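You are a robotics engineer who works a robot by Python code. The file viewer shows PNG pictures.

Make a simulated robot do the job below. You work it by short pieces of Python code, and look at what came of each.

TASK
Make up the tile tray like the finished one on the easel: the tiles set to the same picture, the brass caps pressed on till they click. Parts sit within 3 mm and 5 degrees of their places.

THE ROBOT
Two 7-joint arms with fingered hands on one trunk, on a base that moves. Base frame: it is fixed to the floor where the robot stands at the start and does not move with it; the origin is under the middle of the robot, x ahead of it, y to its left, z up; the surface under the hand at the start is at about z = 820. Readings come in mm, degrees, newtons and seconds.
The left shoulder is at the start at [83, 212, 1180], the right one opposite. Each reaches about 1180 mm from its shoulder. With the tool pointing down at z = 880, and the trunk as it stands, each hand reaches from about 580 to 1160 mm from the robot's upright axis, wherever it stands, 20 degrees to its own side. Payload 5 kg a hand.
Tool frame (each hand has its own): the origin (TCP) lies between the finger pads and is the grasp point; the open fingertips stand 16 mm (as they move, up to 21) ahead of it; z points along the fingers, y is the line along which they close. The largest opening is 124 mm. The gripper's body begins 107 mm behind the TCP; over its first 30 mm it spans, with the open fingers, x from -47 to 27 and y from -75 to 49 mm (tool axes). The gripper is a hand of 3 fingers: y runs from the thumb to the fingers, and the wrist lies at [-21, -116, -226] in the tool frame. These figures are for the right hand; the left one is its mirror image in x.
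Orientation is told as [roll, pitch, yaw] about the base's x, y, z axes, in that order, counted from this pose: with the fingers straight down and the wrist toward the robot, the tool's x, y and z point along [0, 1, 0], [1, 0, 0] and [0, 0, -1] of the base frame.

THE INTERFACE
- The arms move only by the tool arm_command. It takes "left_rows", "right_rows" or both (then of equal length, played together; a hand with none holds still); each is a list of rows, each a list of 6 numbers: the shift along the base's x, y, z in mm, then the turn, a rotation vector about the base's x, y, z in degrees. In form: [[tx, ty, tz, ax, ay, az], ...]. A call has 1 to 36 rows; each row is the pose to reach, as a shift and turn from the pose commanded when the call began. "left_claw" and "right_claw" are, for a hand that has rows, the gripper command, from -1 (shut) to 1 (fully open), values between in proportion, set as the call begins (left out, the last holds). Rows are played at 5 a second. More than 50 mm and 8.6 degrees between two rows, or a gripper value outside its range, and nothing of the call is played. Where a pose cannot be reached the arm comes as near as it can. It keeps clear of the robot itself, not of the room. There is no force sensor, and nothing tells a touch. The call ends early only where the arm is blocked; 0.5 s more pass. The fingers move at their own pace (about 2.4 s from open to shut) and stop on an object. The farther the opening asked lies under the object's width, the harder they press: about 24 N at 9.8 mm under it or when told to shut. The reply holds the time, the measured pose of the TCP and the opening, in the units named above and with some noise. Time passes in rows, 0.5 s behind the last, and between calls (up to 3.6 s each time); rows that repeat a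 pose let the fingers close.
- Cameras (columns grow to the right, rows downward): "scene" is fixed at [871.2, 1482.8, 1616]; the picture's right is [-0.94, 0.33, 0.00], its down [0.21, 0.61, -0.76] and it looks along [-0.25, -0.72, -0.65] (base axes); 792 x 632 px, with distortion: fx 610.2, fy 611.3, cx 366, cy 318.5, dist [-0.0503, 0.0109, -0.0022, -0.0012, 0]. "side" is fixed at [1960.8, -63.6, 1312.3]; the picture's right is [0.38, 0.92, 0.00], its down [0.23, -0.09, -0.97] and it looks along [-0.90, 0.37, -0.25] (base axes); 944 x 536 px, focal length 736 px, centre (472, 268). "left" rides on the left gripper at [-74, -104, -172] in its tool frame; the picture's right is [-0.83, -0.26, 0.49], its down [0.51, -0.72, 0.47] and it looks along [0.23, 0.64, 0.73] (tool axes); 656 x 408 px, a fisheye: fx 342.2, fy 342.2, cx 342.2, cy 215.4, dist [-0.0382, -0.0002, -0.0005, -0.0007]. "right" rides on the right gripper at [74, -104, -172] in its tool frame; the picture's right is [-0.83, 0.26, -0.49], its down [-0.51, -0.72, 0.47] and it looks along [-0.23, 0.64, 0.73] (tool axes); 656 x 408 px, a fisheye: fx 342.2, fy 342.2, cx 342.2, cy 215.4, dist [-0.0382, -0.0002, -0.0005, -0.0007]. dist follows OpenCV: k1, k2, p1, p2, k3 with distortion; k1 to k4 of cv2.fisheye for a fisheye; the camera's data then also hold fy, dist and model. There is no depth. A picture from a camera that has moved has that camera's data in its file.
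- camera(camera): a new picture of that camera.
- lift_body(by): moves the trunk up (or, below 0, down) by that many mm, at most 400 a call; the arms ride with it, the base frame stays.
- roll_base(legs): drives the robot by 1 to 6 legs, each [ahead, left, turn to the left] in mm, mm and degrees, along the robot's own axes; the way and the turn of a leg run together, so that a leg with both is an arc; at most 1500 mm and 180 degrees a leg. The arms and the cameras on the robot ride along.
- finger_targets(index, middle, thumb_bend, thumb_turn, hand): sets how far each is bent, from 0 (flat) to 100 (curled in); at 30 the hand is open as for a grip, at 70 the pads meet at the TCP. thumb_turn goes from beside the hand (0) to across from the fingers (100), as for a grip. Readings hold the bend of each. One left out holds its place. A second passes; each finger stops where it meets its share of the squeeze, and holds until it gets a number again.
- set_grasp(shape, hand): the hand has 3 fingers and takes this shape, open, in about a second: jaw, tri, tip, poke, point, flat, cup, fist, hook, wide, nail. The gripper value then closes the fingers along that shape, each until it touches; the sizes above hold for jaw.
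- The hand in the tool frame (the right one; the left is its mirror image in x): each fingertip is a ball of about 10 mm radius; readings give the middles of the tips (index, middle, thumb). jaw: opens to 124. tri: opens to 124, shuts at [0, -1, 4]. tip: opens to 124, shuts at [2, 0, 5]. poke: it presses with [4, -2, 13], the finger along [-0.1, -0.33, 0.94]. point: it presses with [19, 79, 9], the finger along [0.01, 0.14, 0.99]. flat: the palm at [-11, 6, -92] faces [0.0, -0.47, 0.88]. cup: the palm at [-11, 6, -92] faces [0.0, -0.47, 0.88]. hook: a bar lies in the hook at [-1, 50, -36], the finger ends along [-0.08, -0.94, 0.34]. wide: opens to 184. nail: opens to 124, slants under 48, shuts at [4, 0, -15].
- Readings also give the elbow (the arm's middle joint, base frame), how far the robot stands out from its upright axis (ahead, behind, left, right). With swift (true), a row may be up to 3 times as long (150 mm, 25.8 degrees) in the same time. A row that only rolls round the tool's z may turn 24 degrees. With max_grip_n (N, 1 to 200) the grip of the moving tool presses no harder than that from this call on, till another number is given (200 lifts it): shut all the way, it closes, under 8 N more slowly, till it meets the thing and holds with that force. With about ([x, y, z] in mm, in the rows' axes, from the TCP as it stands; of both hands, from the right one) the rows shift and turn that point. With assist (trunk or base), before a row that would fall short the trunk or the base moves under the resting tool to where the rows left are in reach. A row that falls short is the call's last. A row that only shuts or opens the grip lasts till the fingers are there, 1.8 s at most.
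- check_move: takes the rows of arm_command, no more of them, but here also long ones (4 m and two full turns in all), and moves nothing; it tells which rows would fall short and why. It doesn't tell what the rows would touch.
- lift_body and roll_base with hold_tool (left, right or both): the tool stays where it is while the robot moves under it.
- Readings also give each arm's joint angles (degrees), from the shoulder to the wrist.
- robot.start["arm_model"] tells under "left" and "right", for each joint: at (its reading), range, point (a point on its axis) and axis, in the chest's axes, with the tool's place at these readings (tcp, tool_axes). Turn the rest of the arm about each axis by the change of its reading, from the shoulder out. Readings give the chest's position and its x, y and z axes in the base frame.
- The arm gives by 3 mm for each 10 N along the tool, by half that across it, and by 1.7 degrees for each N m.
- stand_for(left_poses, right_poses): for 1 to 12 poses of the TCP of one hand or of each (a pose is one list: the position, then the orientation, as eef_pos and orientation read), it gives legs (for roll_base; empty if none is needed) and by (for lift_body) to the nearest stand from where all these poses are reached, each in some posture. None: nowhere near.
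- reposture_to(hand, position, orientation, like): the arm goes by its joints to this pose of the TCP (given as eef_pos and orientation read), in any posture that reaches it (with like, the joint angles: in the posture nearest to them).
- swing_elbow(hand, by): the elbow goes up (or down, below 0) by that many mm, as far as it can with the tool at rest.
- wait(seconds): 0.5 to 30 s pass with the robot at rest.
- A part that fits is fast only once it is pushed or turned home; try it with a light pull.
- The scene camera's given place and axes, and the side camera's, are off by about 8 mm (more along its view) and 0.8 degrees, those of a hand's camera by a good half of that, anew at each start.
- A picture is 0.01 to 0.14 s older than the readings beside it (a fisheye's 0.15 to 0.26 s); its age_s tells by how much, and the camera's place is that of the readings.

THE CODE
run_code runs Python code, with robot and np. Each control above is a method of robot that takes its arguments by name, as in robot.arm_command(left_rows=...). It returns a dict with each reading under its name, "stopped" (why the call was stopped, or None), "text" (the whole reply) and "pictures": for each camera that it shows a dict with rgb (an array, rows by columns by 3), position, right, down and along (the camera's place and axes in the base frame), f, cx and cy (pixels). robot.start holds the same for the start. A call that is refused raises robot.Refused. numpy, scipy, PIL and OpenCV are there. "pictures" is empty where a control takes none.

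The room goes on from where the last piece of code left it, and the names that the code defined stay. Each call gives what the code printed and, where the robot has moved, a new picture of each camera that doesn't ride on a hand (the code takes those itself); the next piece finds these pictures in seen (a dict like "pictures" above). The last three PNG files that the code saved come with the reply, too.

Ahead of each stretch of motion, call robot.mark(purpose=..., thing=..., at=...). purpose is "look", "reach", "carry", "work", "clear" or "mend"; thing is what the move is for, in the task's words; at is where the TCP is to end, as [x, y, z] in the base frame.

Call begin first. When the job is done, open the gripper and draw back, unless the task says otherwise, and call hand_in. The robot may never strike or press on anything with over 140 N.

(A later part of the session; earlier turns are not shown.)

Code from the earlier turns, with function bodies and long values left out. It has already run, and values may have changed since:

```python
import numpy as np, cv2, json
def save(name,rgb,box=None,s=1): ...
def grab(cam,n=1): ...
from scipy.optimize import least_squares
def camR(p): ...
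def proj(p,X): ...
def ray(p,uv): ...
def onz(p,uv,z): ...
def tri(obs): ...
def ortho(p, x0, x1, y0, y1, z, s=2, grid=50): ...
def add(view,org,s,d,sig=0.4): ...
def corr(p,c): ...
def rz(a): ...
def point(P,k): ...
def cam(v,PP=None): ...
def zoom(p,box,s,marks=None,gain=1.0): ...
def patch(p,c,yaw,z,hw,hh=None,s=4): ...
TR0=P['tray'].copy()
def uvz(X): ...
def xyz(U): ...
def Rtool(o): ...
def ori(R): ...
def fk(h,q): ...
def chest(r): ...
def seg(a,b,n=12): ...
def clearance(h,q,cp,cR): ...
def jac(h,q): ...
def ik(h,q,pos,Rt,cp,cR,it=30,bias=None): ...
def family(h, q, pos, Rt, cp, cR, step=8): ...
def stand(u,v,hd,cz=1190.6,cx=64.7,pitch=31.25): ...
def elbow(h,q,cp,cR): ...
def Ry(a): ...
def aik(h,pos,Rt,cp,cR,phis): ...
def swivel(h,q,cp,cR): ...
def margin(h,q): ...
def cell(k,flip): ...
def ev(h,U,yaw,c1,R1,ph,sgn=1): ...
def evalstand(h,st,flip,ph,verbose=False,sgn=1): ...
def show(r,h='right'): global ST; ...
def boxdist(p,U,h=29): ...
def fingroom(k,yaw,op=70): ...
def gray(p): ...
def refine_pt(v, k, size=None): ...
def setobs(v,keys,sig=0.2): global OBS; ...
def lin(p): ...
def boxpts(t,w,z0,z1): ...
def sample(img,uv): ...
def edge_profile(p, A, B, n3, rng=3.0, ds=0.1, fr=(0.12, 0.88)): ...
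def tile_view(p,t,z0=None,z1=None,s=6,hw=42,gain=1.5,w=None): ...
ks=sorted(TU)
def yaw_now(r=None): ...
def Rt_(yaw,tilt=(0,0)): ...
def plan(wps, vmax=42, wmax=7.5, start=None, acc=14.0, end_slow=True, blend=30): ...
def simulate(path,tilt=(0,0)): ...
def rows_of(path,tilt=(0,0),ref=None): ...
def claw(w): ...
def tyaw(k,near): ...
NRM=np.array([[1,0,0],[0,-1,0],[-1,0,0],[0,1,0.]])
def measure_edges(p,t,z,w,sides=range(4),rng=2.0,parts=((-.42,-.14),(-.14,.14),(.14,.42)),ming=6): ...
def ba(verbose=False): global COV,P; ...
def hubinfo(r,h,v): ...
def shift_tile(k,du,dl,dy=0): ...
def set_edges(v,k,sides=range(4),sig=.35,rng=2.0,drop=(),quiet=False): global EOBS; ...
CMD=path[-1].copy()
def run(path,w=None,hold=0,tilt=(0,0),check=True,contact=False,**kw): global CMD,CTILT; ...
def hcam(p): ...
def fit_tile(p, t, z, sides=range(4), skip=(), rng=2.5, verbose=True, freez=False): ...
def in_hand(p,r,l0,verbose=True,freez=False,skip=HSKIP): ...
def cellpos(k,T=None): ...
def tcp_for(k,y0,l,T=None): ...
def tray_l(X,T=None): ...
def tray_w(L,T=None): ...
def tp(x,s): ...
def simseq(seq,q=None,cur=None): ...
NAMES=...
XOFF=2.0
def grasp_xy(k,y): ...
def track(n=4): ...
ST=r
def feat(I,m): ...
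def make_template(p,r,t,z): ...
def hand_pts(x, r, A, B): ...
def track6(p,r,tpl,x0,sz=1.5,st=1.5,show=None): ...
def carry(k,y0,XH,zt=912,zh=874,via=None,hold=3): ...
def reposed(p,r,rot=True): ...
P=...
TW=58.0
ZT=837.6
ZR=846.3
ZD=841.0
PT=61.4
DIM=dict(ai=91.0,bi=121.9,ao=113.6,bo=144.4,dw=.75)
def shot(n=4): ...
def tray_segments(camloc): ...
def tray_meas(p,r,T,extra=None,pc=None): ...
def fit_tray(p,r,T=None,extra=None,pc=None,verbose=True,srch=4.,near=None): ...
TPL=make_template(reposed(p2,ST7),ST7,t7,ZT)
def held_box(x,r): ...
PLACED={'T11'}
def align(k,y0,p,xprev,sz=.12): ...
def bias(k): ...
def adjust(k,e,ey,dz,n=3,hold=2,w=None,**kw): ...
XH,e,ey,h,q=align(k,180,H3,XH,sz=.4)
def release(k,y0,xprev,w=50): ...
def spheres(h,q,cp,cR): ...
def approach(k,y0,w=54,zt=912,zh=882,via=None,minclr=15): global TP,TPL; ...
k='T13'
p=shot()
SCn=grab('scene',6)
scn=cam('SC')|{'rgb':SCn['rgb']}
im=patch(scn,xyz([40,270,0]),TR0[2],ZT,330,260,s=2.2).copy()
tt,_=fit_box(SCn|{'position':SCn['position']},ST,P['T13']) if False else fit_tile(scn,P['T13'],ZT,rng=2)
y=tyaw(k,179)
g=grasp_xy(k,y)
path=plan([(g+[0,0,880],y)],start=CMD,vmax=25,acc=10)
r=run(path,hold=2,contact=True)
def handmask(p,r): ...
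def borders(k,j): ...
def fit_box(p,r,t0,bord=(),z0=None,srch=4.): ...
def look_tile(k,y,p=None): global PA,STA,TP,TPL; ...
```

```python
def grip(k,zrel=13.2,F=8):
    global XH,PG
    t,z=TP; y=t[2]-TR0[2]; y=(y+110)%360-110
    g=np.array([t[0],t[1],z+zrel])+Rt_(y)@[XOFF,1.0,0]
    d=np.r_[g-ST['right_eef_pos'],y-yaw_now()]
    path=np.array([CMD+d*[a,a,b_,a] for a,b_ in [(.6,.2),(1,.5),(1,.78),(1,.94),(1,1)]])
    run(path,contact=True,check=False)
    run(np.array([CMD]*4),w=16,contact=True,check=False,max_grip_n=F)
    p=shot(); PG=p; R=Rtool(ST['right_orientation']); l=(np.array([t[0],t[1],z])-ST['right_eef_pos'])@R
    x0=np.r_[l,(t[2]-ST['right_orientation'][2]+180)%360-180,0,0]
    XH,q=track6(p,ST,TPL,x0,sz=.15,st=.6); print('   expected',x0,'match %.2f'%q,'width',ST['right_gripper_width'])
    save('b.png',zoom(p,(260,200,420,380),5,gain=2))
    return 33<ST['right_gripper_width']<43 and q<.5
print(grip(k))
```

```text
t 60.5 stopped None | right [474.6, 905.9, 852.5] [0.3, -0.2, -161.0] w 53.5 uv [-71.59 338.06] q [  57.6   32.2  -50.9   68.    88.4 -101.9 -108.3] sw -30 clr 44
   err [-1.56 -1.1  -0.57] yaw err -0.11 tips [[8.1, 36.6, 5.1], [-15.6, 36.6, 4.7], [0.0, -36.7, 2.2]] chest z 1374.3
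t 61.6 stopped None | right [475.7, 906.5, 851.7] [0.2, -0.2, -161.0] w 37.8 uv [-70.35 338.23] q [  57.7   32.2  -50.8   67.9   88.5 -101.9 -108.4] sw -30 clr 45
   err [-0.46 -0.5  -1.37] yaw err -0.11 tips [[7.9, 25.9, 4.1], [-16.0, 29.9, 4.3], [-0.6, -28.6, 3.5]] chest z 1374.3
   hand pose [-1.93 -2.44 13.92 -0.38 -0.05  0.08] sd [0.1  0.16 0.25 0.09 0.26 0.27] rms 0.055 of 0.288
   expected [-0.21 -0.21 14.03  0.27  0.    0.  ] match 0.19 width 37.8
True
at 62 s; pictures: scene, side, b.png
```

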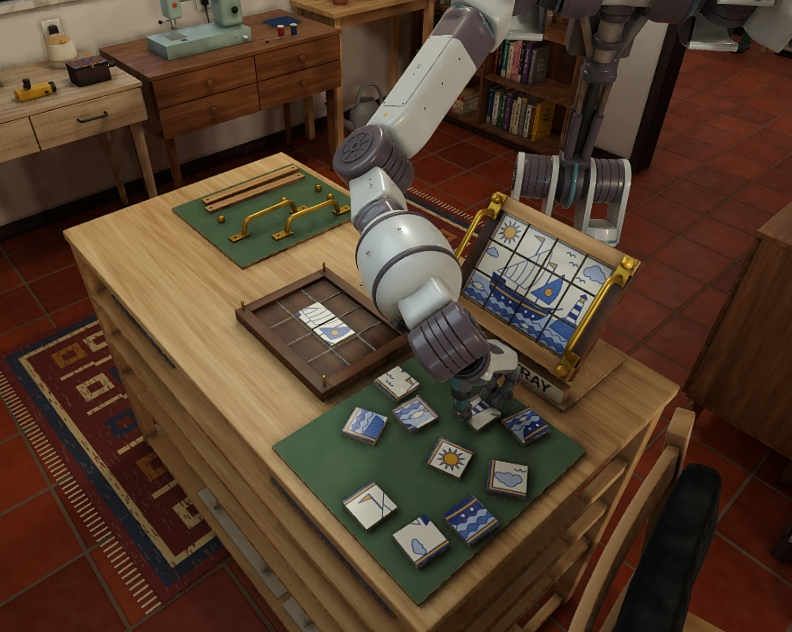

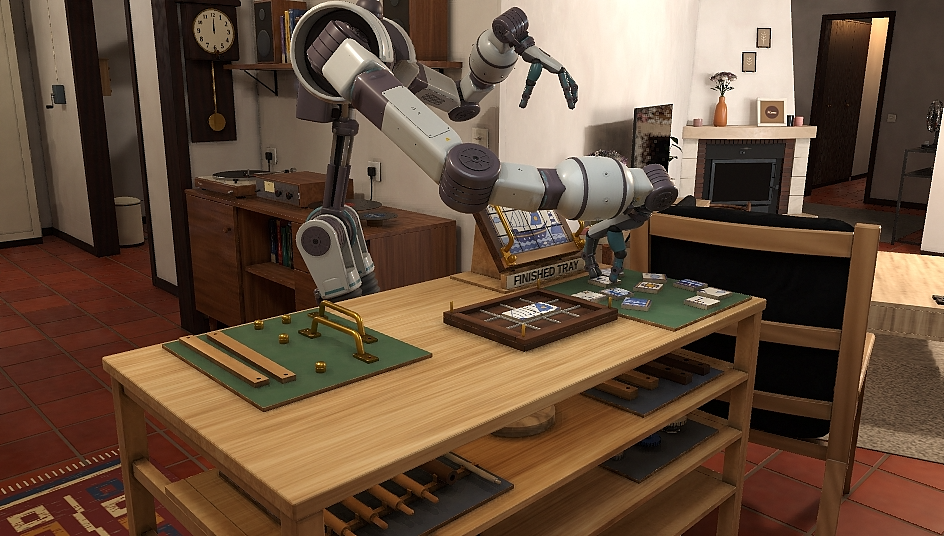

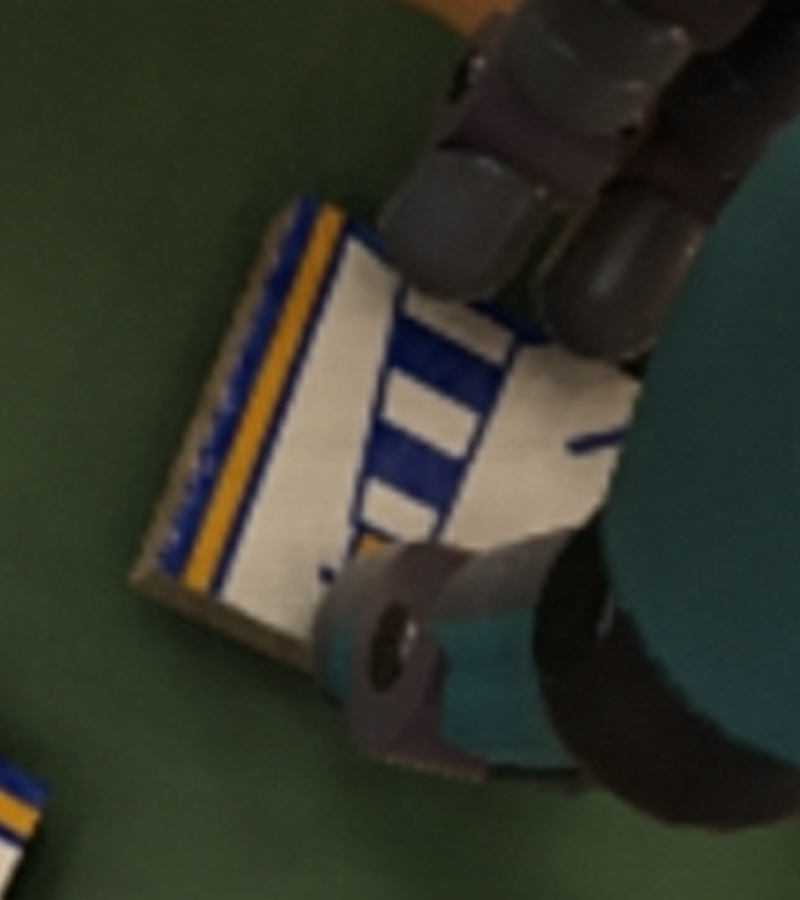

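```python
def carry(k,y0,zt=912,h=13,via=None,hold=3,minclr=12):
    c,y=tcp_for(k,y0,XH); p0=CMD[:3].copy(); off=np.array(ST['right_eef_pos'])-CMD[:3]; c=c-off
    path=plan([(np.r_[p0[:2],zt],CMD[3])]+(via or [])+[(c+[0,0,zt],y),(c+[0,0,ZR+h+XH[2]],y)],start=CMD,acc=12,wmax=8.2); o=simulate(path)
    assert o[:,0].min()>minclr and o[:,1].min()>3
    robot.mark(purpose='carry',thing=NAMES[k],at=[float(c[0]),float(c[1]),863.])
    r=run(path,hold=hold,contact=True)
    assert 33<r['right_gripper_width']<43
def look_cell(k,y0,sz=.12):
    global XH,PH
    PH=shot(); XH,e,ey,h,q=align(k,y0,PH,XH,sz); assert q<.5
    save('a.png',zoom(PH,(200,170,420,390),5,gain=2)); return e,ey,h
carry(k,0); e,ey,h=look_cell(k,0)
```

```text
sim rows 28 min-norm: clr 48 mar 11 sw -31..-15 end -24 err 0.0002 | fixed swivel: clr 48 mar 12
t 67.9 stopped None | right [630.2, 704.0, 871.1] [0.3, -0.2, 21.4] w 37.8 uv [ 1.88 93.98] q [  9.6  53.5 -14.9 117.1  16.3 -83.5  72.5] sw -26 clr 87
   err [ 0.56 -0.36 -3.49] yaw err 0.13 tips [[7.9, 25.9, 4.1], [-16.0, 29.9, 4.3], [-0.6, -28.6, 3.5]] chest z 1374.2
   hand pose [-1.72 -1.96 13.91 -0.36  0.24  0.09] sd [0.06 0.11 0.12 0.13 0.38 0.38] rms 0.110 of 0.287
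   tray shift [-1.56  3.59  0.05 -0.  ] | ao+1:0.00(1) bo+1:-0.01(10)
   >> off cell [ 3.17 -3.55] yaw 0.09 top above rim 10.9 match 0.38
at 68 s; pictures: scene, side, a.png
```

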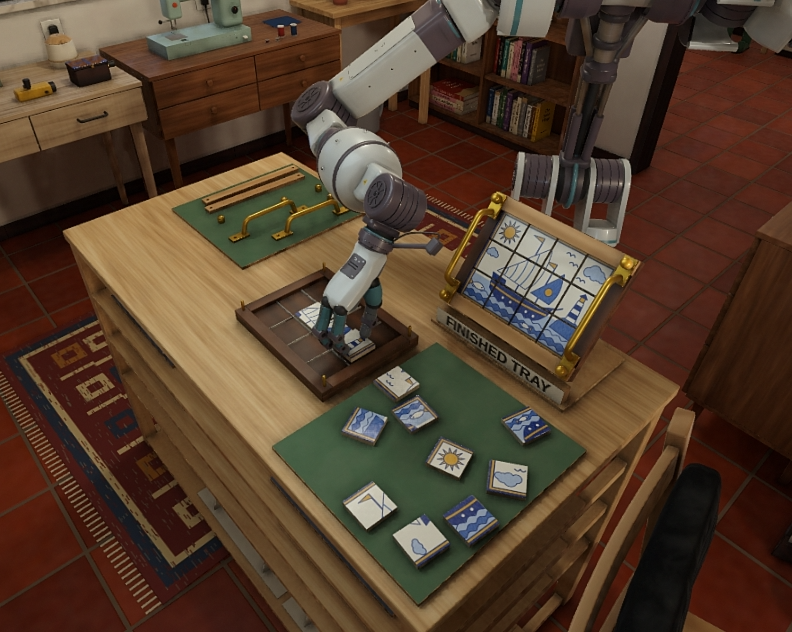

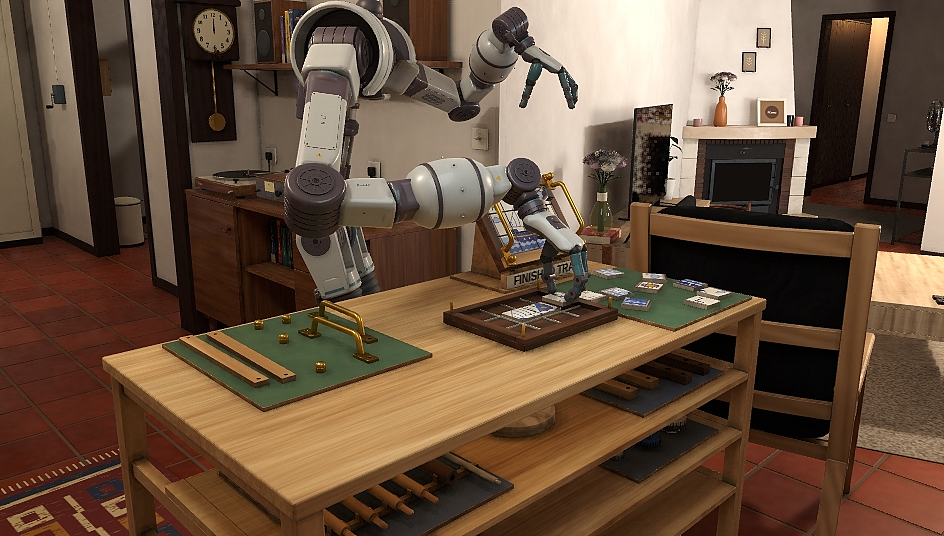

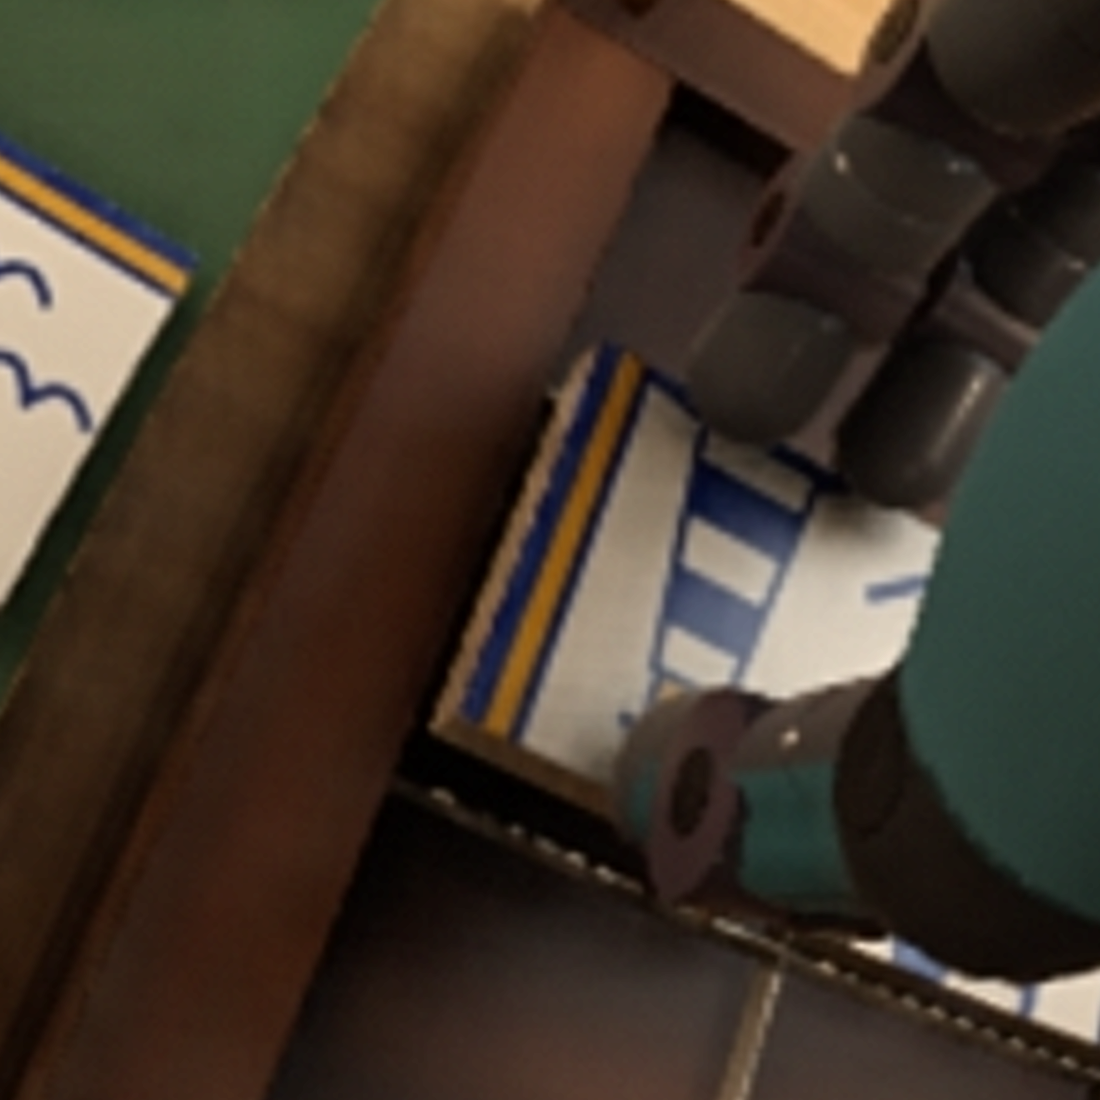

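```python
def tray_overlay(p,T,name,c=(0,0),hw=110,s=6,gain=2.6,pc=None,dz=0):
    pc=pc or hcam(p); im=np.clip(patch(pc,tray_w([c[0],c[1],0],T),T[2],ZR+dz,hw,s=s)*float(gain),0,255).astype(np.uint8).copy(); cl=tray_l(pc['position'],T)
    def px(X):
        X=np.array(X,float)+[0,0,dz]; Y=cl+(X-cl)*(ZR+dz-cl[2])/(X[2]-cl[2]); return int(round((hw-(Y[1]-c[1]))*s-.5)),int(round((hw-(Y[0]-c[0]))*s-.5))
    for kind,X,t,n,hl,pol,key in tray_segments(cl): cv2.circle(im,px(X),1,{'in':(255,0,255),'out':(0,255,255),'div':(0,255,0)}.get(kind,(255,255,0)),-1)
    for a in (1,-1):
        for b_ in (1,-1):
            for z in (ZR,ZR+23.3): cv2.drawMarker(im,px([a*100.1,b_*133.6,z]),(255,0,0),0,9,1)
    save(name,im)
tray_overlay(PH,P['tray'],'a.png',c=(10,90),hw=125,s=5.5)
```

```text
at 68 s; pictures: a.png
```

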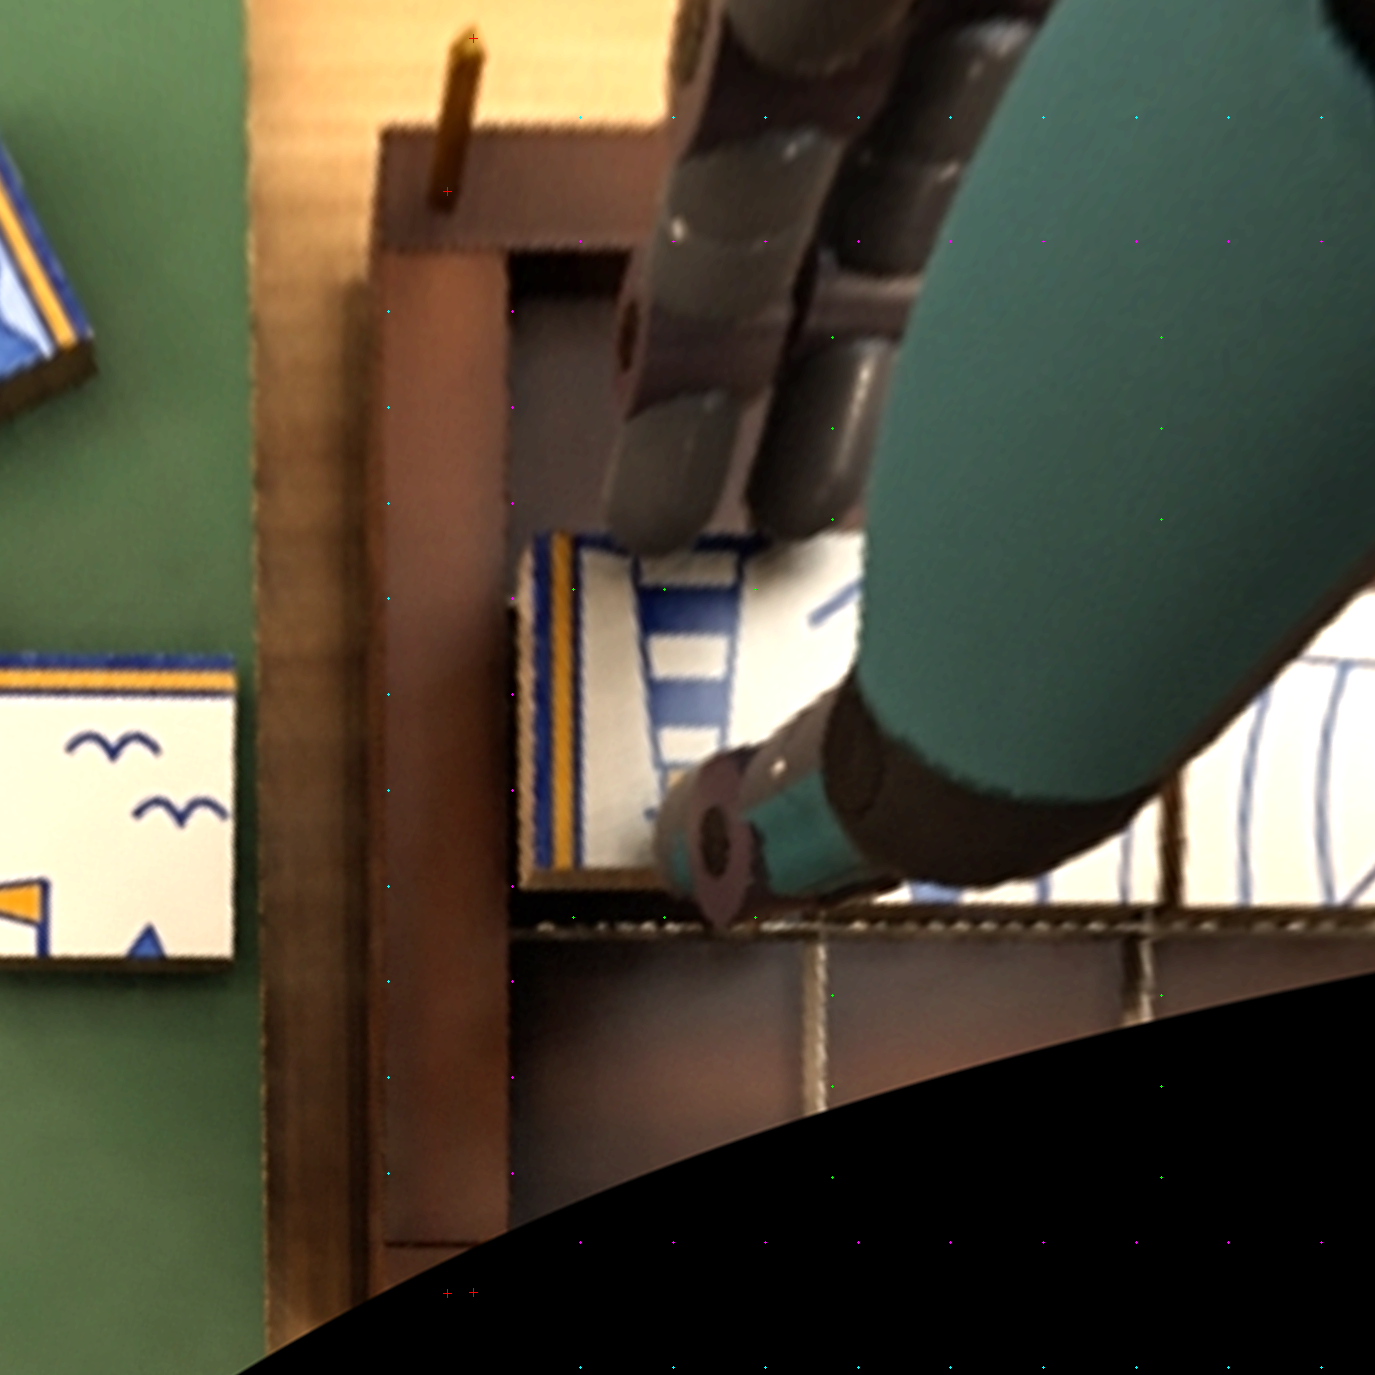

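```python
DIM.update(ai=91.05,bi=121.7,ao=113.8,bo=144.5); ZB=822.8
def tray_segments(camloc):
    S=[]
    for ax,(ki,ko,kl,klo) in enumerate([('ai','ao','bi','bo'),('bi','bo','ai','ao')]):
        e=np.eye(3)[ax]; t=np.eye(3)[1-ax]
        for sg in (1,-1):
            L=DIM[kl]-2; n=int(2*L/11)
            for s in (np.arange(n)+.5)*2*L/n-L: S.append(('in',e*sg*DIM[ki]+t*s+[0,0,ZR],t,e*sg,L/n,0,ki))
            L=DIM[klo]-3; n=int(2*L/11)
            for s in (np.arange(n)+.5)*2*L/n-L:
                S.append(('out',e*sg*DIM[ko]+t*s+[0,0,ZR],t,e*sg,L/n,0,ko))
                if camloc[ax]*sg>DIM[ko]+8: S.append(('ob',e*sg*DIM[ko]+t*s+[0,0,ZB],t,e*sg,L/n,0,ko+'b'))
    for a in (1,-1):
        for b_ in (1,-1):
            for s in (128,138): S.append(('seam',np.array([a*DIM['ai'],b_*s,ZR]),np.eye(3)[1],np.eye(3)[0]*a,4,2,'seam'))
    occ=lambda r,c:'T%d%d'%(r,c) in PLACED
    for i in range(2):
        u=(i-.5)*PT; sg=np.sign(u-camloc[0])
        for c in range(4):
            if occ(i,c) or occ(i+1,c): continue
            for s in (-22,-11,0,11,22): S.append(('div',np.array([u+sg*DIM['dw'],(c-1.5)*PT+s,ZD]),np.eye(3)[1],np.eye(3)[0]*sg,5,-1,'du'))
    for i in range(3):
        v=(i-1)*PT; sg=np.sign(v-camloc[1])
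        for r_ in range(3):
            if occ(r_,i) or occ(r_,i+1): continue
            for s in (-22,-11,0,11,22): S.append(('div',np.array([(r_-1)*PT+s,v+sg*DIM['dw'],ZD]),np.eye(3)[0],np.eye(3)[1]*sg,5,-1,'dv'))
    return S
def tray_meas(p,r,T,extra=None,pc=None):
    pc=pc or hcam(p); img=np.log(p['rgb'].astype(np.float32)+8); hm=handmask(p,r) if r else np.ones(img.shape[:2],np.uint8)
    hm[:3]=0; hm[-3:]=0; hm[:,:3]=0; hm[:,-3:]=0
    if pc.get('model')=='fisheye':
        U,V=np.meshgrid(np.arange(hm.shape[1]),np.arange(hm.shape[0])); hm[np.hypot(U-pc['cx'],V-pc['cy'])>345]=0
    if extra is not None:
        for E_ in (extra if isinstance(extra,list) else [extra]): cv2.fillConvexPoly(hm,cv2.convexHull(np.round(proj(pc,E_)).astype(np.int32)),0)
    hm=hm.astype(np.float32); d=np.arange(-6,6.01,.1); out=[]
    for kind,X,t,n,hl,pol,key in tray_segments(tray_l(pc['position'],T)):
        W=tray_w(X+t*np.linspace(-hl,hl,12)[:,None,None]+n*d[None,:,None],T); uv=proj(pc,W)
        ok=sample(hm,uv).min(0)>.98
        if not ok[52:69].all(): continue
        pr=cv2.GaussianBlur(sample(img,uv).mean(0),(1,0),0,sigmaY=2); G=np.gradient(pr,axis=0)*10
        if pol==2: m_=pr.mean(1); g=np.clip((np.roll(m_,12)+np.roll(m_,-12))/2-m_-np.abs(np.roll(m_,12)-np.roll(m_,-12))/2,0,None)*3+np.linalg.norm(G,axis=1)*(np.abs(np.roll(m_,12)-np.roll(m_,-12))>.15)
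        else: g=np.linalg.norm(G,axis=1) if pol==0 else np.clip(pol*G[:,2]*1.5,0,None)
        out.append((kind,X,t,n,key,g*ok,np.linalg.norm(uv[6,70]-uv[6,50])/2))
    return d,out
def fit_tray(p,r,T=None,extra=None,pc=None,verbose=True,srch=3.,near=None):
    T0=np.array(P['tray'] if T is None else T,float); T=T0.copy(); pc=pc or hcam(p)
    for it in range(2):
        d,M=tray_meas(p,r,T,extra,pc); cl=tray_l(pc['position'],T)
        if it==0:
            best=None; gs=np.arange(-srch,srch+.01,.2)
            for dy in (-.25,0,.25):
                Sx=np.zeros((len(gs),len(gs)))
                for kind,X,t,n,key,g,sc_ in M:
                    c0=near if near is not None else np.zeros(3)
                    off=n[0]*gs[:,None]+n[1]*gs[None,:]+np.radians(dy)*(n[1]*X[0]-n[0]*X[1]); Sx+=np.interp(off,d,np.sqrt(np.minimum(g,.5)))*(2 if kind in('in','div') else 1)
                i,j=np.unravel_index(Sx.argmax(),Sx.shape)
                if best is None or Sx[i,j]>best[0]: best=(Sx[i,j],gs[i],gs[j],dy)
            x=np.array([*best[1:],0.])
        else: x=np.array([0,0,0,x[3]])
        A=[];bb=[];w=[];info=[]
        for kind,X,t,n,key,g,sc_ in M:
            a=np.array([n[0],n[1],np.radians(n[1]*X[0]-n[0]*X[1]),((X-cl)@n)/(cl[2]-X[2])]); o=a@x
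            m=np.abs(d-o)<1.2; j=np.argmax(np.where(m,g,-1))
            if abs(d[j]-o)>1.05 or g[j]<.07 or j<9 or j>len(d)-10: continue
            sl=slice(j-8,j+9); ww=np.clip(g[sl]-g[j]*.75,0,None); A.append(a); bb.append((ww*d[sl]).sum()/ww.sum()); w.append(min(sc_,1.5)/.3*min(1,g[j]/.25)*(.4 if kind=='ob' else 1)); info.append((kind,key,int(n.sum()),X))
        A=np.array(A); bb=np.array(bb); w=np.array(w)
        if near is not None: w=w/np.sqrt(1+(np.array([np.linalg.norm((i[3]-near)[:2]) for i in info])/90)**2)
        s=least_squares(lambda x:np.r_[(A@x-bb)*w,(T[2]+x[2]-T0[2])/.15,x[3]/.35,x[:2]/3],x,loss='soft_l1'); x=s.x; rr=bb-A@x
        T=np.r_[tray_w([x[0],x[1],0],T)[:2],T[2]+x[2]]
    if verbose:
        G={}
        for i,e in zip(info,rr): G.setdefault((i[1],i[2]),[]).append(e)
        print('   tray shift',tray_l([T[0],T[1],0],T0)[:2],'yaw %.2f dz %.2f'%(T[2]-T0[2],x[3]),'|',' '.join('%s%+d:%.2f(%d)'%(k_[0],k_[1],np.median(v),len(v)) for k_,v in sorted(G.items())))
    global TFIT; TFIT=(T,x[3])
    return T,x[3]
def held_box(x,r):
    T_=hand_pts(x,r,np.array([29.6,29.6,-29.6,-29.6]),np.array([29.6,-29.6,-29.6,29.6])); return np.vstack([T_,T_-[0,0,10.3]])
def look_cell(k,y0,sz=.12,p=None):
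    global XH,PH
    PH=p or shot(); XH,e,ey,h,q=align(k,y0,PH,XH,sz); assert q<.6
    tray_overlay(PH,TFIT[0],'a.png',c=tray_l(cellpos(k))[:2],hw=105,s=5,dz=TFIT[1]); return e,ey,h
e,ey,h=look_cell(k,0,p=PH)
```

```text
hand pose [-1.72 -1.96 13.91 -0.36  0.24  0.09] sd [0.06 0.11 0.12 0.13 0.38 0.38] rms 0.110 of 0.287
   tray shift [-0.24  0.45] yaw 0.09 dz -1.56 | ai+1:0.22(1) ao+1:0.19(4) bi+1:0.12(8) bo+1:-0.29(17) bob+1:0.43(18) du+1:0.10(3) dv-1:-0.16(2) seam+1:-0.57(2)
   >> off cell [ 1.92 -0.4 ] yaw 0.05 top above rim 12.4 match 0.38
at 68 s; pictures: a.png
```

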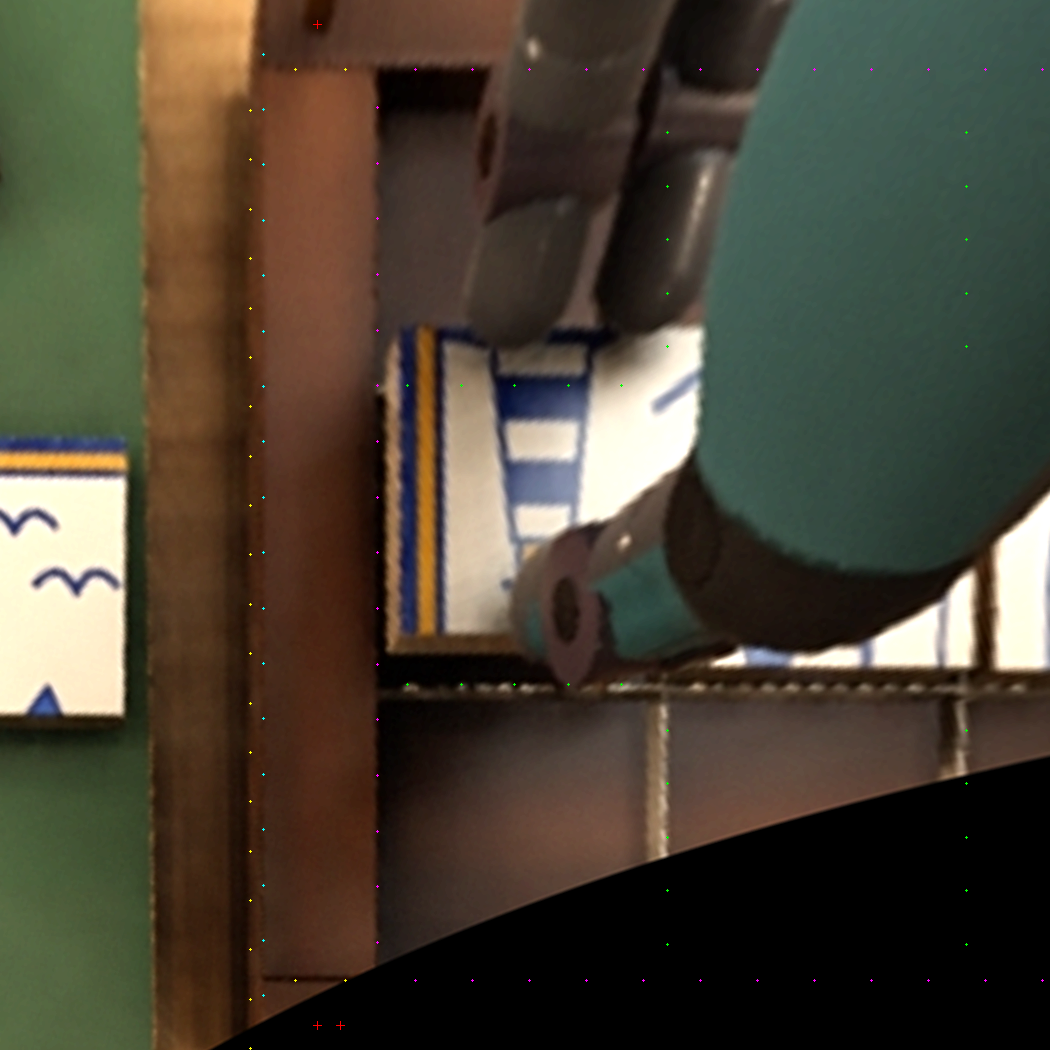

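```python
def adjust(k,e,ey,dz,hold=2,fr=((1,.1),(1,.55),(1,1)),**kw):
    d=rz(P['tray'][2])@np.r_[bias(k)-e,0]
    path=np.array([CMD+np.r_[d[:2]*a,dz*b_,-ey*a] for a,b_ in fr])
    return run(path,hold=hold,contact=True,check=False,**kw)
def bias(k):
    r_,c_=int(k[1]),int(k[2]); return np.array([{0:.2,1:0,2:-.2}[r_],{0:.3,1:0,2:0,3:-.3}[c_]])
adjust(k,e,ey,6.3-h); e,ey,h=look_cell(k,0)
if np.abs(e-bias(k)).max()<1.3 and h>4:
    adjust(k,bias(k)+(e-bias(k))*.8,ey*.8,0.5-h); e,ey,h=look_cell(k,0,sz=.2)
```

```text
t 69.0 stopped None | right [626.7, 701.9, 866.6] [0.3, -0.2, 21.4] w 37.8 uv [-2.13 93.26] q [  9.1  53.2 -15.1 117.1  15.7 -83.1  72.8] sw -26 clr 81
   err [-1.11 -1.87 -1.85] yaw err 0.18 tips [[7.9, 25.9, 4.1], [-16.0, 29.9, 4.3], [-0.6, -28.6, 3.5]] chest z 1374.2
   hand pose [-1.72 -1.96 13.91 -0.36  0.24  0.09] sd [0.06 0.11 0.12 0.13 0.38 0.39] rms 0.110 of 0.287
   tray shift [0.18 0.11] yaw 0.06 dz 0.15 | ai+1:0.10(2) ao+1:0.36(5) bi+1:0.25(9) bo+1:-0.18(18) bob+1:0.53(18) dv-1:-0.04(3) seam-1:0.68(1) seam+1:0.21(2)
   >> off cell [-2.57 -0.78] yaw 0.09 top above rim 6.2 match 0.38
at 69 s; pictures: scene, side, a.png
```

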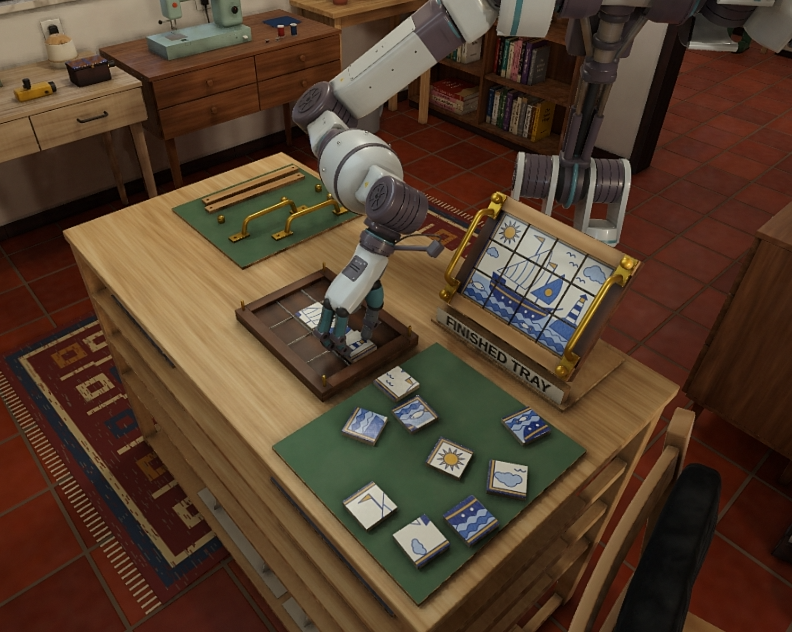

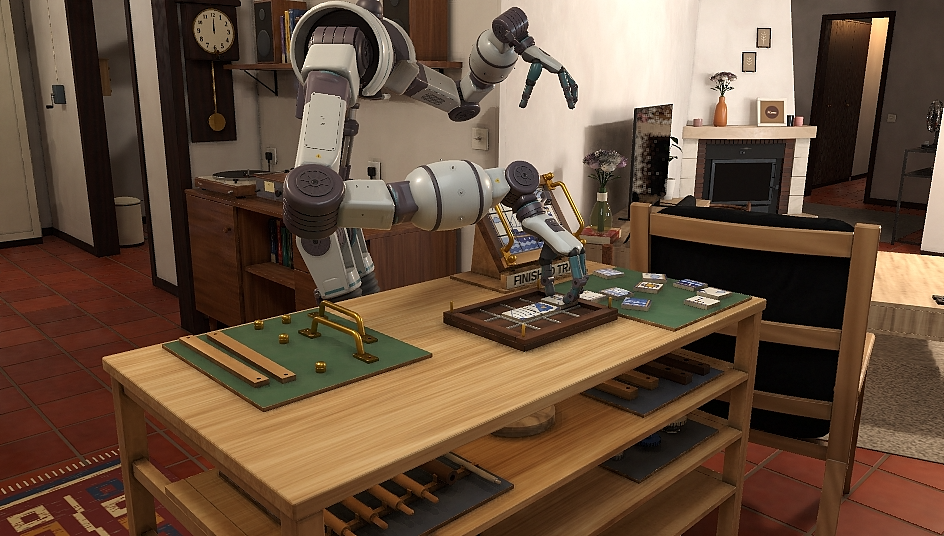

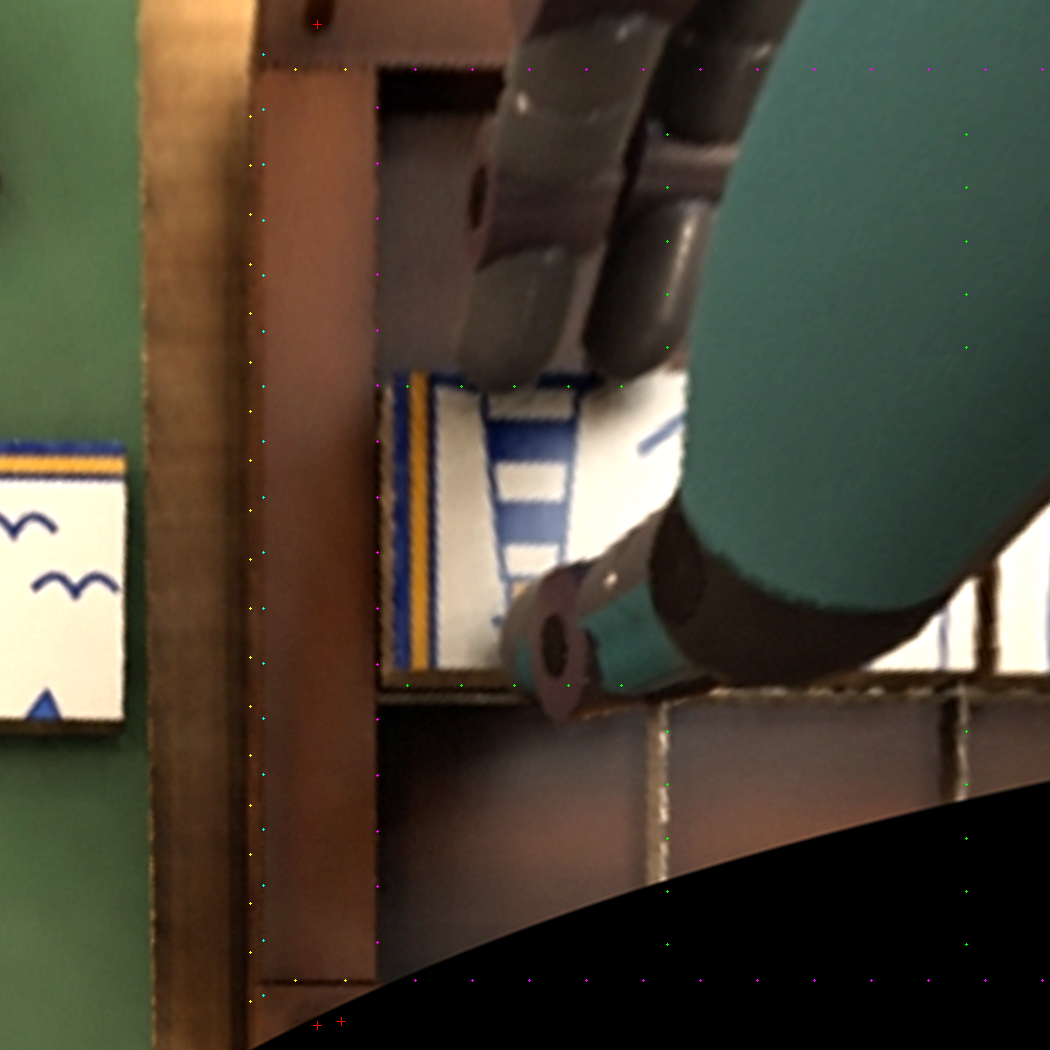

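```python
adjust(k,np.array([-1.7,-.6]),0,-.5,fr=((1,0),(1,1))); e,ey,h=look_cell(k,0)
if np.abs(e-bias(k)).max()<.9 and h>4:
    adjust(k,bias(k)+(e-bias(k))*.7,ey*.8,0.5-h); e,ey,h=look_cell(k,0,sz=.2)
```

```text
t 69.9 stopped None | right [628.9, 704.7, 865.6] [0.3, -0.2, 21.4] w 37.8 uv [ 0.92 95.09] q [  9.4  53.1 -15.2 116.7  15.7 -83.   72.6] sw -26 clr 82
   err [-0.39  0.04 -2.35] yaw err 0.18 tips [[7.9, 25.9, 4.1], [-16.0, 29.9, 4.3], [-0.6, -28.6, 3.5]] chest z 1374.2
   hand pose [-1.72 -1.96 13.91 -0.36  0.24  0.09] sd [0.06 0.11 0.12 0.13 0.38 0.39] rms 0.110 of 0.287
   tray shift [0.37 0.78] yaw 0.14 dz -0.15 | ai+1:0.11(1) ao+1:0.23(4) bi+1:0.14(8) bo+1:-0.17(16) bob+1:0.40(15) dv-1:-0.19(2) seam-1:0.21(1) seam+1:0.08(2)
   >> off cell [0.43 0.38] yaw -0.00 top above rim 5.5 match 0.38
t 71.0 stopped None | right [628.9, 703.4, 861.5] [0.3, -0.2, 21.4] w 37.8 uv [ 0.46 93.88] q [  9.1  52.9 -15.3 116.3  15.3 -82.5  72.7] sw -26 clr 80
   err [-0.28 -0.71 -1.43] yaw err 0.18 tips [[7.9, 25.9, 4.1], [-16.0, 29.9, 4.3], [-0.6, -28.6, 3.5]] chest z 1374.2
   hand pose [-1.68 -2.   13.88 -0.41  0.28  0.12] sd [0.09 0.15 0.2  0.14 0.4  0.4 ] rms 0.110 of 0.287
   tray shift [0.74 0.3 ] yaw 0.13 dz 0.37 | ai+1:0.21(1) ao+1:0.27(5) bi+1:0.21(8) bo+1:-0.22(17) bob+1:0.61(16) dv-1:0.05(2) seam-1:0.69(1) seam+1:0.10(2)
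   >> off cell [-0.47 -0.31] yaw -0.03 top above rim 0.9 match 0.38
at 71 s; pictures: scene, side, a.png
```

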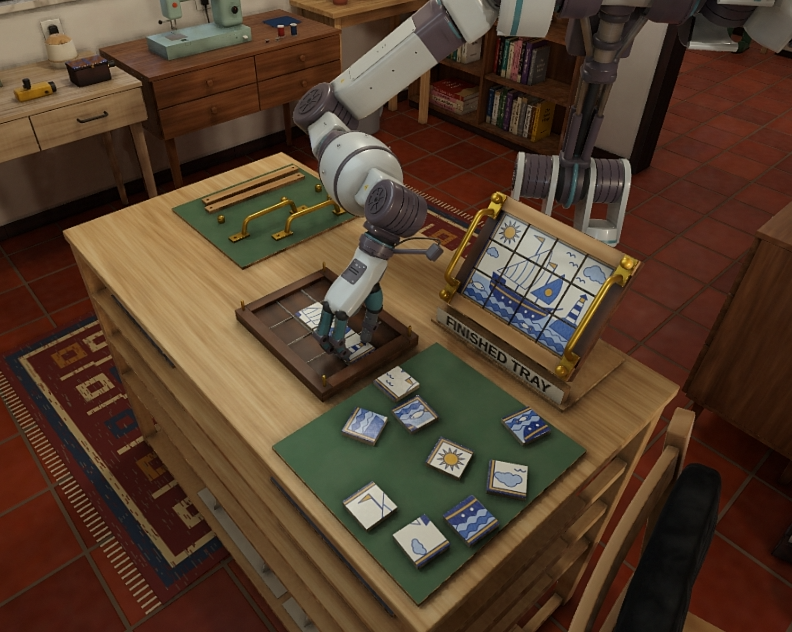

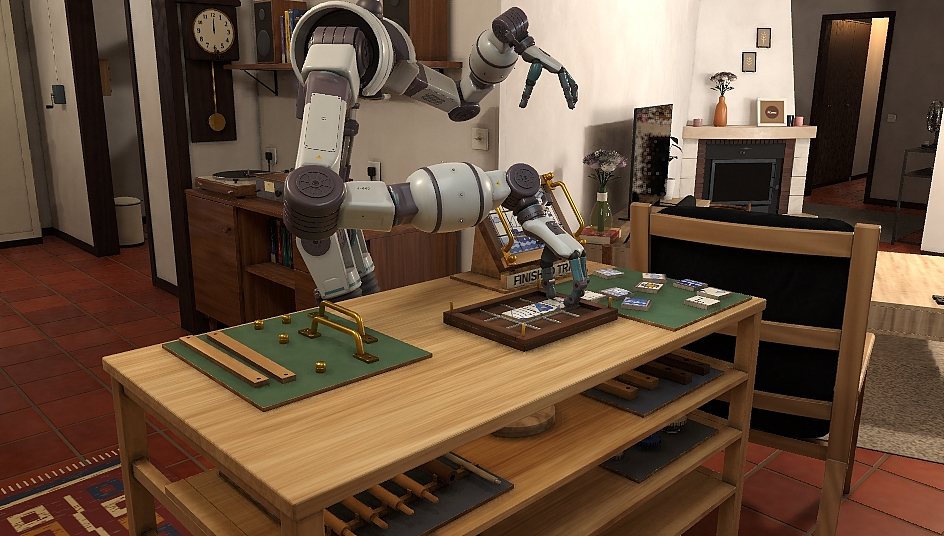

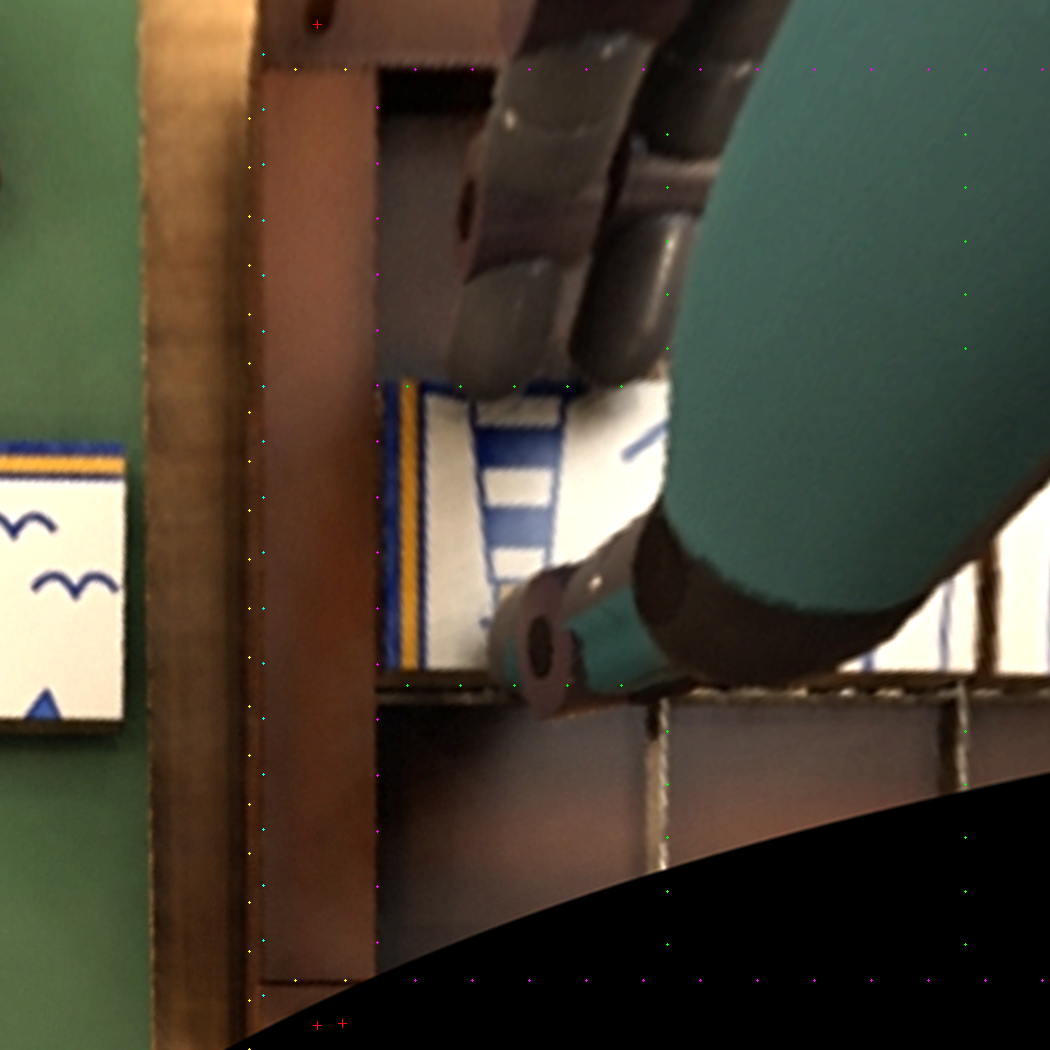

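```python
def release(k,w=48):
    robot.mark(purpose='clear',thing=NAMES[k],at=[float(CMD[0]),float(CMD[1]),912.])
    r=run(np.array([CMD]*2),w=w,contact=True,check=False)
    p=shot(); x=XH.copy(); x[2]=ST['right_eef_pos'][2]-ZR; PLACED.add(k)
    x,q=track6(p,ST,TPL,x,sz=.6,st=3)
    cl=tray_l(cellpos(k)); T,dz=fit_tray(p,ST,extra=held_box(x,ST),near=cl,verbose=False)
    C=tray_l(hand_pts(x,ST,np.array([29,29,-29,-29.]),np.array([29,-29,-29,29.])),T)
    print('   >> released: off',C.mean(0)[:2]-cl[:2],'corner heights',C[:,2]-dz-ZR,'match %.2f'%q)
    tray_overlay(p,T,'c.png',c=cl[:2],hw=75,s=5,dz=dz,gain=2)
    return C[:,2]-dz-ZR
release(k)
SEQ=[('T21',85,0),('T10',-4,180),('T01',90,0),('T02',0,180),('T20',84,180),('T22',78,180),('T03',38,180),('T23',26,90),('T00',109,90)]
def simseq(seq,ph=None,cur=None):
    c1,R1=chest(ST); q=np.array(ST['right_joint angles']); cur=np.r_[ST['right_eef_pos'],yaw_now()] if cur is None else cur
    if ph is not None: q=min([f[1] for f in aik('right',cur[:3],Rt_(cur[3]),c1,R1,[ph])],key=lambda z:np.abs(z-q).sum()); print('elbow z',elbow('right',q,c1,R1)[2],ST['right_elbow'][2])
    for k,y0,y1 in seq:
        y=tyaw(k,y0); g=np.r_[P[k][:2],0]; c=cellpos(k); txt=k
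        for nm,wps in (('pick',[(np.r_[cur[:2],912],cur[3]),(g+[0,0,912],y),(g+[0,0,851],y)]),('place',[(g+[0,0,912],y),(c+[0,0,912],y1),(c+[0,0,862],y1)])):
            path=plan(wps,start=cur,wmax=8.2); o=[]
            for w in path:
                q,n=ik('right',q,w[:3],Rt_(w[3]),c1,R1,10)
                o.append((clearance('right',q,c1,R1),margin('right',q),n))
            o=np.array(o); cur=path[-1]
            txt+=' | %s clr %.0f mar %.0f err %.3f sw %.0f q %s'%(nm,o[:,0].min(),o[:,1].min(),o[:,2].max(),swivel('right',q,c1,R1),np.round(q).astype(int))
        print(txt)
simseq(SEQ); simseq(SEQ,-5)
```

```text
t 71.9 stopped None | right [629.0, 703.3, 861.6] [0.3, -0.2, 21.4] w 48.5 uv [ 0.51 93.75] q [  9.1  52.9 -15.3 116.3  15.3 -82.5  72.7] sw -26 clr 80
   err [-0.18 -0.81 -1.33] yaw err 0.18 tips [[8.4, 32.8, 5.3], [-16.5, 34.4, 4.0], [0.5, -35.7, 3.5]] chest z 1374.2
   hand pose [-1.51 -1.74 14.36 -0.83  0.04 -0.26] sd [0.18 0.3  0.48 0.12 0.39 0.36] rms 0.102 of 0.289
   >> released: off [-0.28 -0.11] corner heights [1.08 0.74 0.28 0.62] match 0.35
T21 | pick clr 71 mar 25 err 0.000 sw -40 q [ 59  27 -41  56  67 -58 -37] | place clr 74 mar 29 err 0.000 sw 3 q [ -5  75 -11 112  27 -63  83]
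T10 | pick clr 6 mar 27 err 0.000 sw -46 q [ 60  19 -40  54   7 -76  69] | place clr 8 mar 15 err 0.000 sw 1 q [  30   72  -38   85  101  -99 -134]
T01 | pick clr 119 mar 14 err 0.000 sw -37 q [ 62  32 -39  43  80 -62 -57] | place clr 82 mar 14 err 0.000 sw 21 q [ -6  87 -27 127  18 -66 108]
T02 | pick clr 35 mar 14 err 0.000 sw -29 q [ 27  48 -34 110  13 -88  79] | place clr 39 mar 17 err 0.000 sw -6 q [  38   65  -44   93  100  -97 -119]
T20 | pick clr 74 mar 17 err 0.000 sw -19 q [ 41  53 -43  91  72 -51 -21] | place clr 118 mar 10 err 0.000 sw -3 q [  41   68  -44   72   98 -104 -140]
T22 | pick clr 18 mar 10 err 0.000 sw -29 q [ 44  41 -50  99  47 -57   8] | place clr 22 mar 9 err 0.000 sw -9 q [  53   59  -52   69   98 -104 -132]
T03 | pick clr 45 mar 9 err 0.000 sw -31 q [ 52  33 -53  86  24 -67  50] | place clr 49 mar 20 err 0.000 sw -5 q [  51   62  -58   90  102  -94 -116]
T23 | pick clr 50 mar 20 err 0.000 sw -12 q [ 47  56 -54  94  32 -59  57] | place clr 136 mar 44 err 0.000 sw 6 q [ 44  74 -56  90 106 -41 -51]
T00 | pick clr 155 mar 51 err 0.000 sw -17 q [ 61  42 -60  69  94 -59 -57] | place clr 124 mar 23 err 0.000 sw 38 q [ 36  98 -73 108 141 -23 -84]
elbow z 1185.4449746411046 1073.8
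T21 | pick clr 86 mar 25 err 0.000 sw -27 q [ 63  31 -54  56  77 -52 -35] | place clr 102 mar 29 err 0.000 sw 17 q [ 24  84 -48 112  28 -57  94]
T10 | pick clr 42 mar 30 err 0.000 sw -33 q [ 64  22 -53  54  16 -75  75] | place clr 46 mar 19 err 0.000 sw 8 q [  41   75  -53   85  106  -94 -135]
T01 | pick clr 146 mar 18 err 0.000 sw -25 q [ 65  35 -52  43  90 -57 -56] | place clr 82 mar 14 err 0.000 sw 23 q [ 24  88 -58 127  18 -65 110]
T02 | pick clr 58 mar 14 err 0.000 sw -14 q [ 40  56 -54 110  20 -84  91] | place clr 61 mar 23 err 0.000 sw 2 q [  50   69  -62   93  106  -90 -120]
T20 | pick clr 74 mar 23 err 0.000 sw -5 q [ 54  59 -63  91  78 -41 -17] | place clr 118 mar 15 err 0.000 sw 6 q [  52   71  -62   72  105  -98 -141]
T22 | pick clr 39 mar 15 err 0.000 sw -15 q [ 56  46 -67  99  50 -48  17] | place clr 42 mar 15 err 0.000 sw 1 q [  62   61  -69   69  105  -98 -133]
T03 | pick clr 74 mar 15 err 0.000 sw -16 q [ 63  38 -71  86  30 -62  61] | place clr 50 mar 26 err 0.000 sw 4 q [  63   64  -76   90  109  -87 -118]
T23 | pick clr 50 mar 26 err 0.000 sw 0 q [ 62  60 -75  94  35 -53  67] | place clr 153 mar 44 err 0.000 sw 14 q [ 62  76 -79  90 113 -36 -54]
T00 | pick clr 173 mar 51 err 0.000 sw -3 q [ 71  45 -78  69 107 -51 -59] | place clr 124 mar 31 err 0.000 sw 34 q [ 58  98 -92 108 133 -25 -78]
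at 72 s; pictures: scene, side, c.png
```

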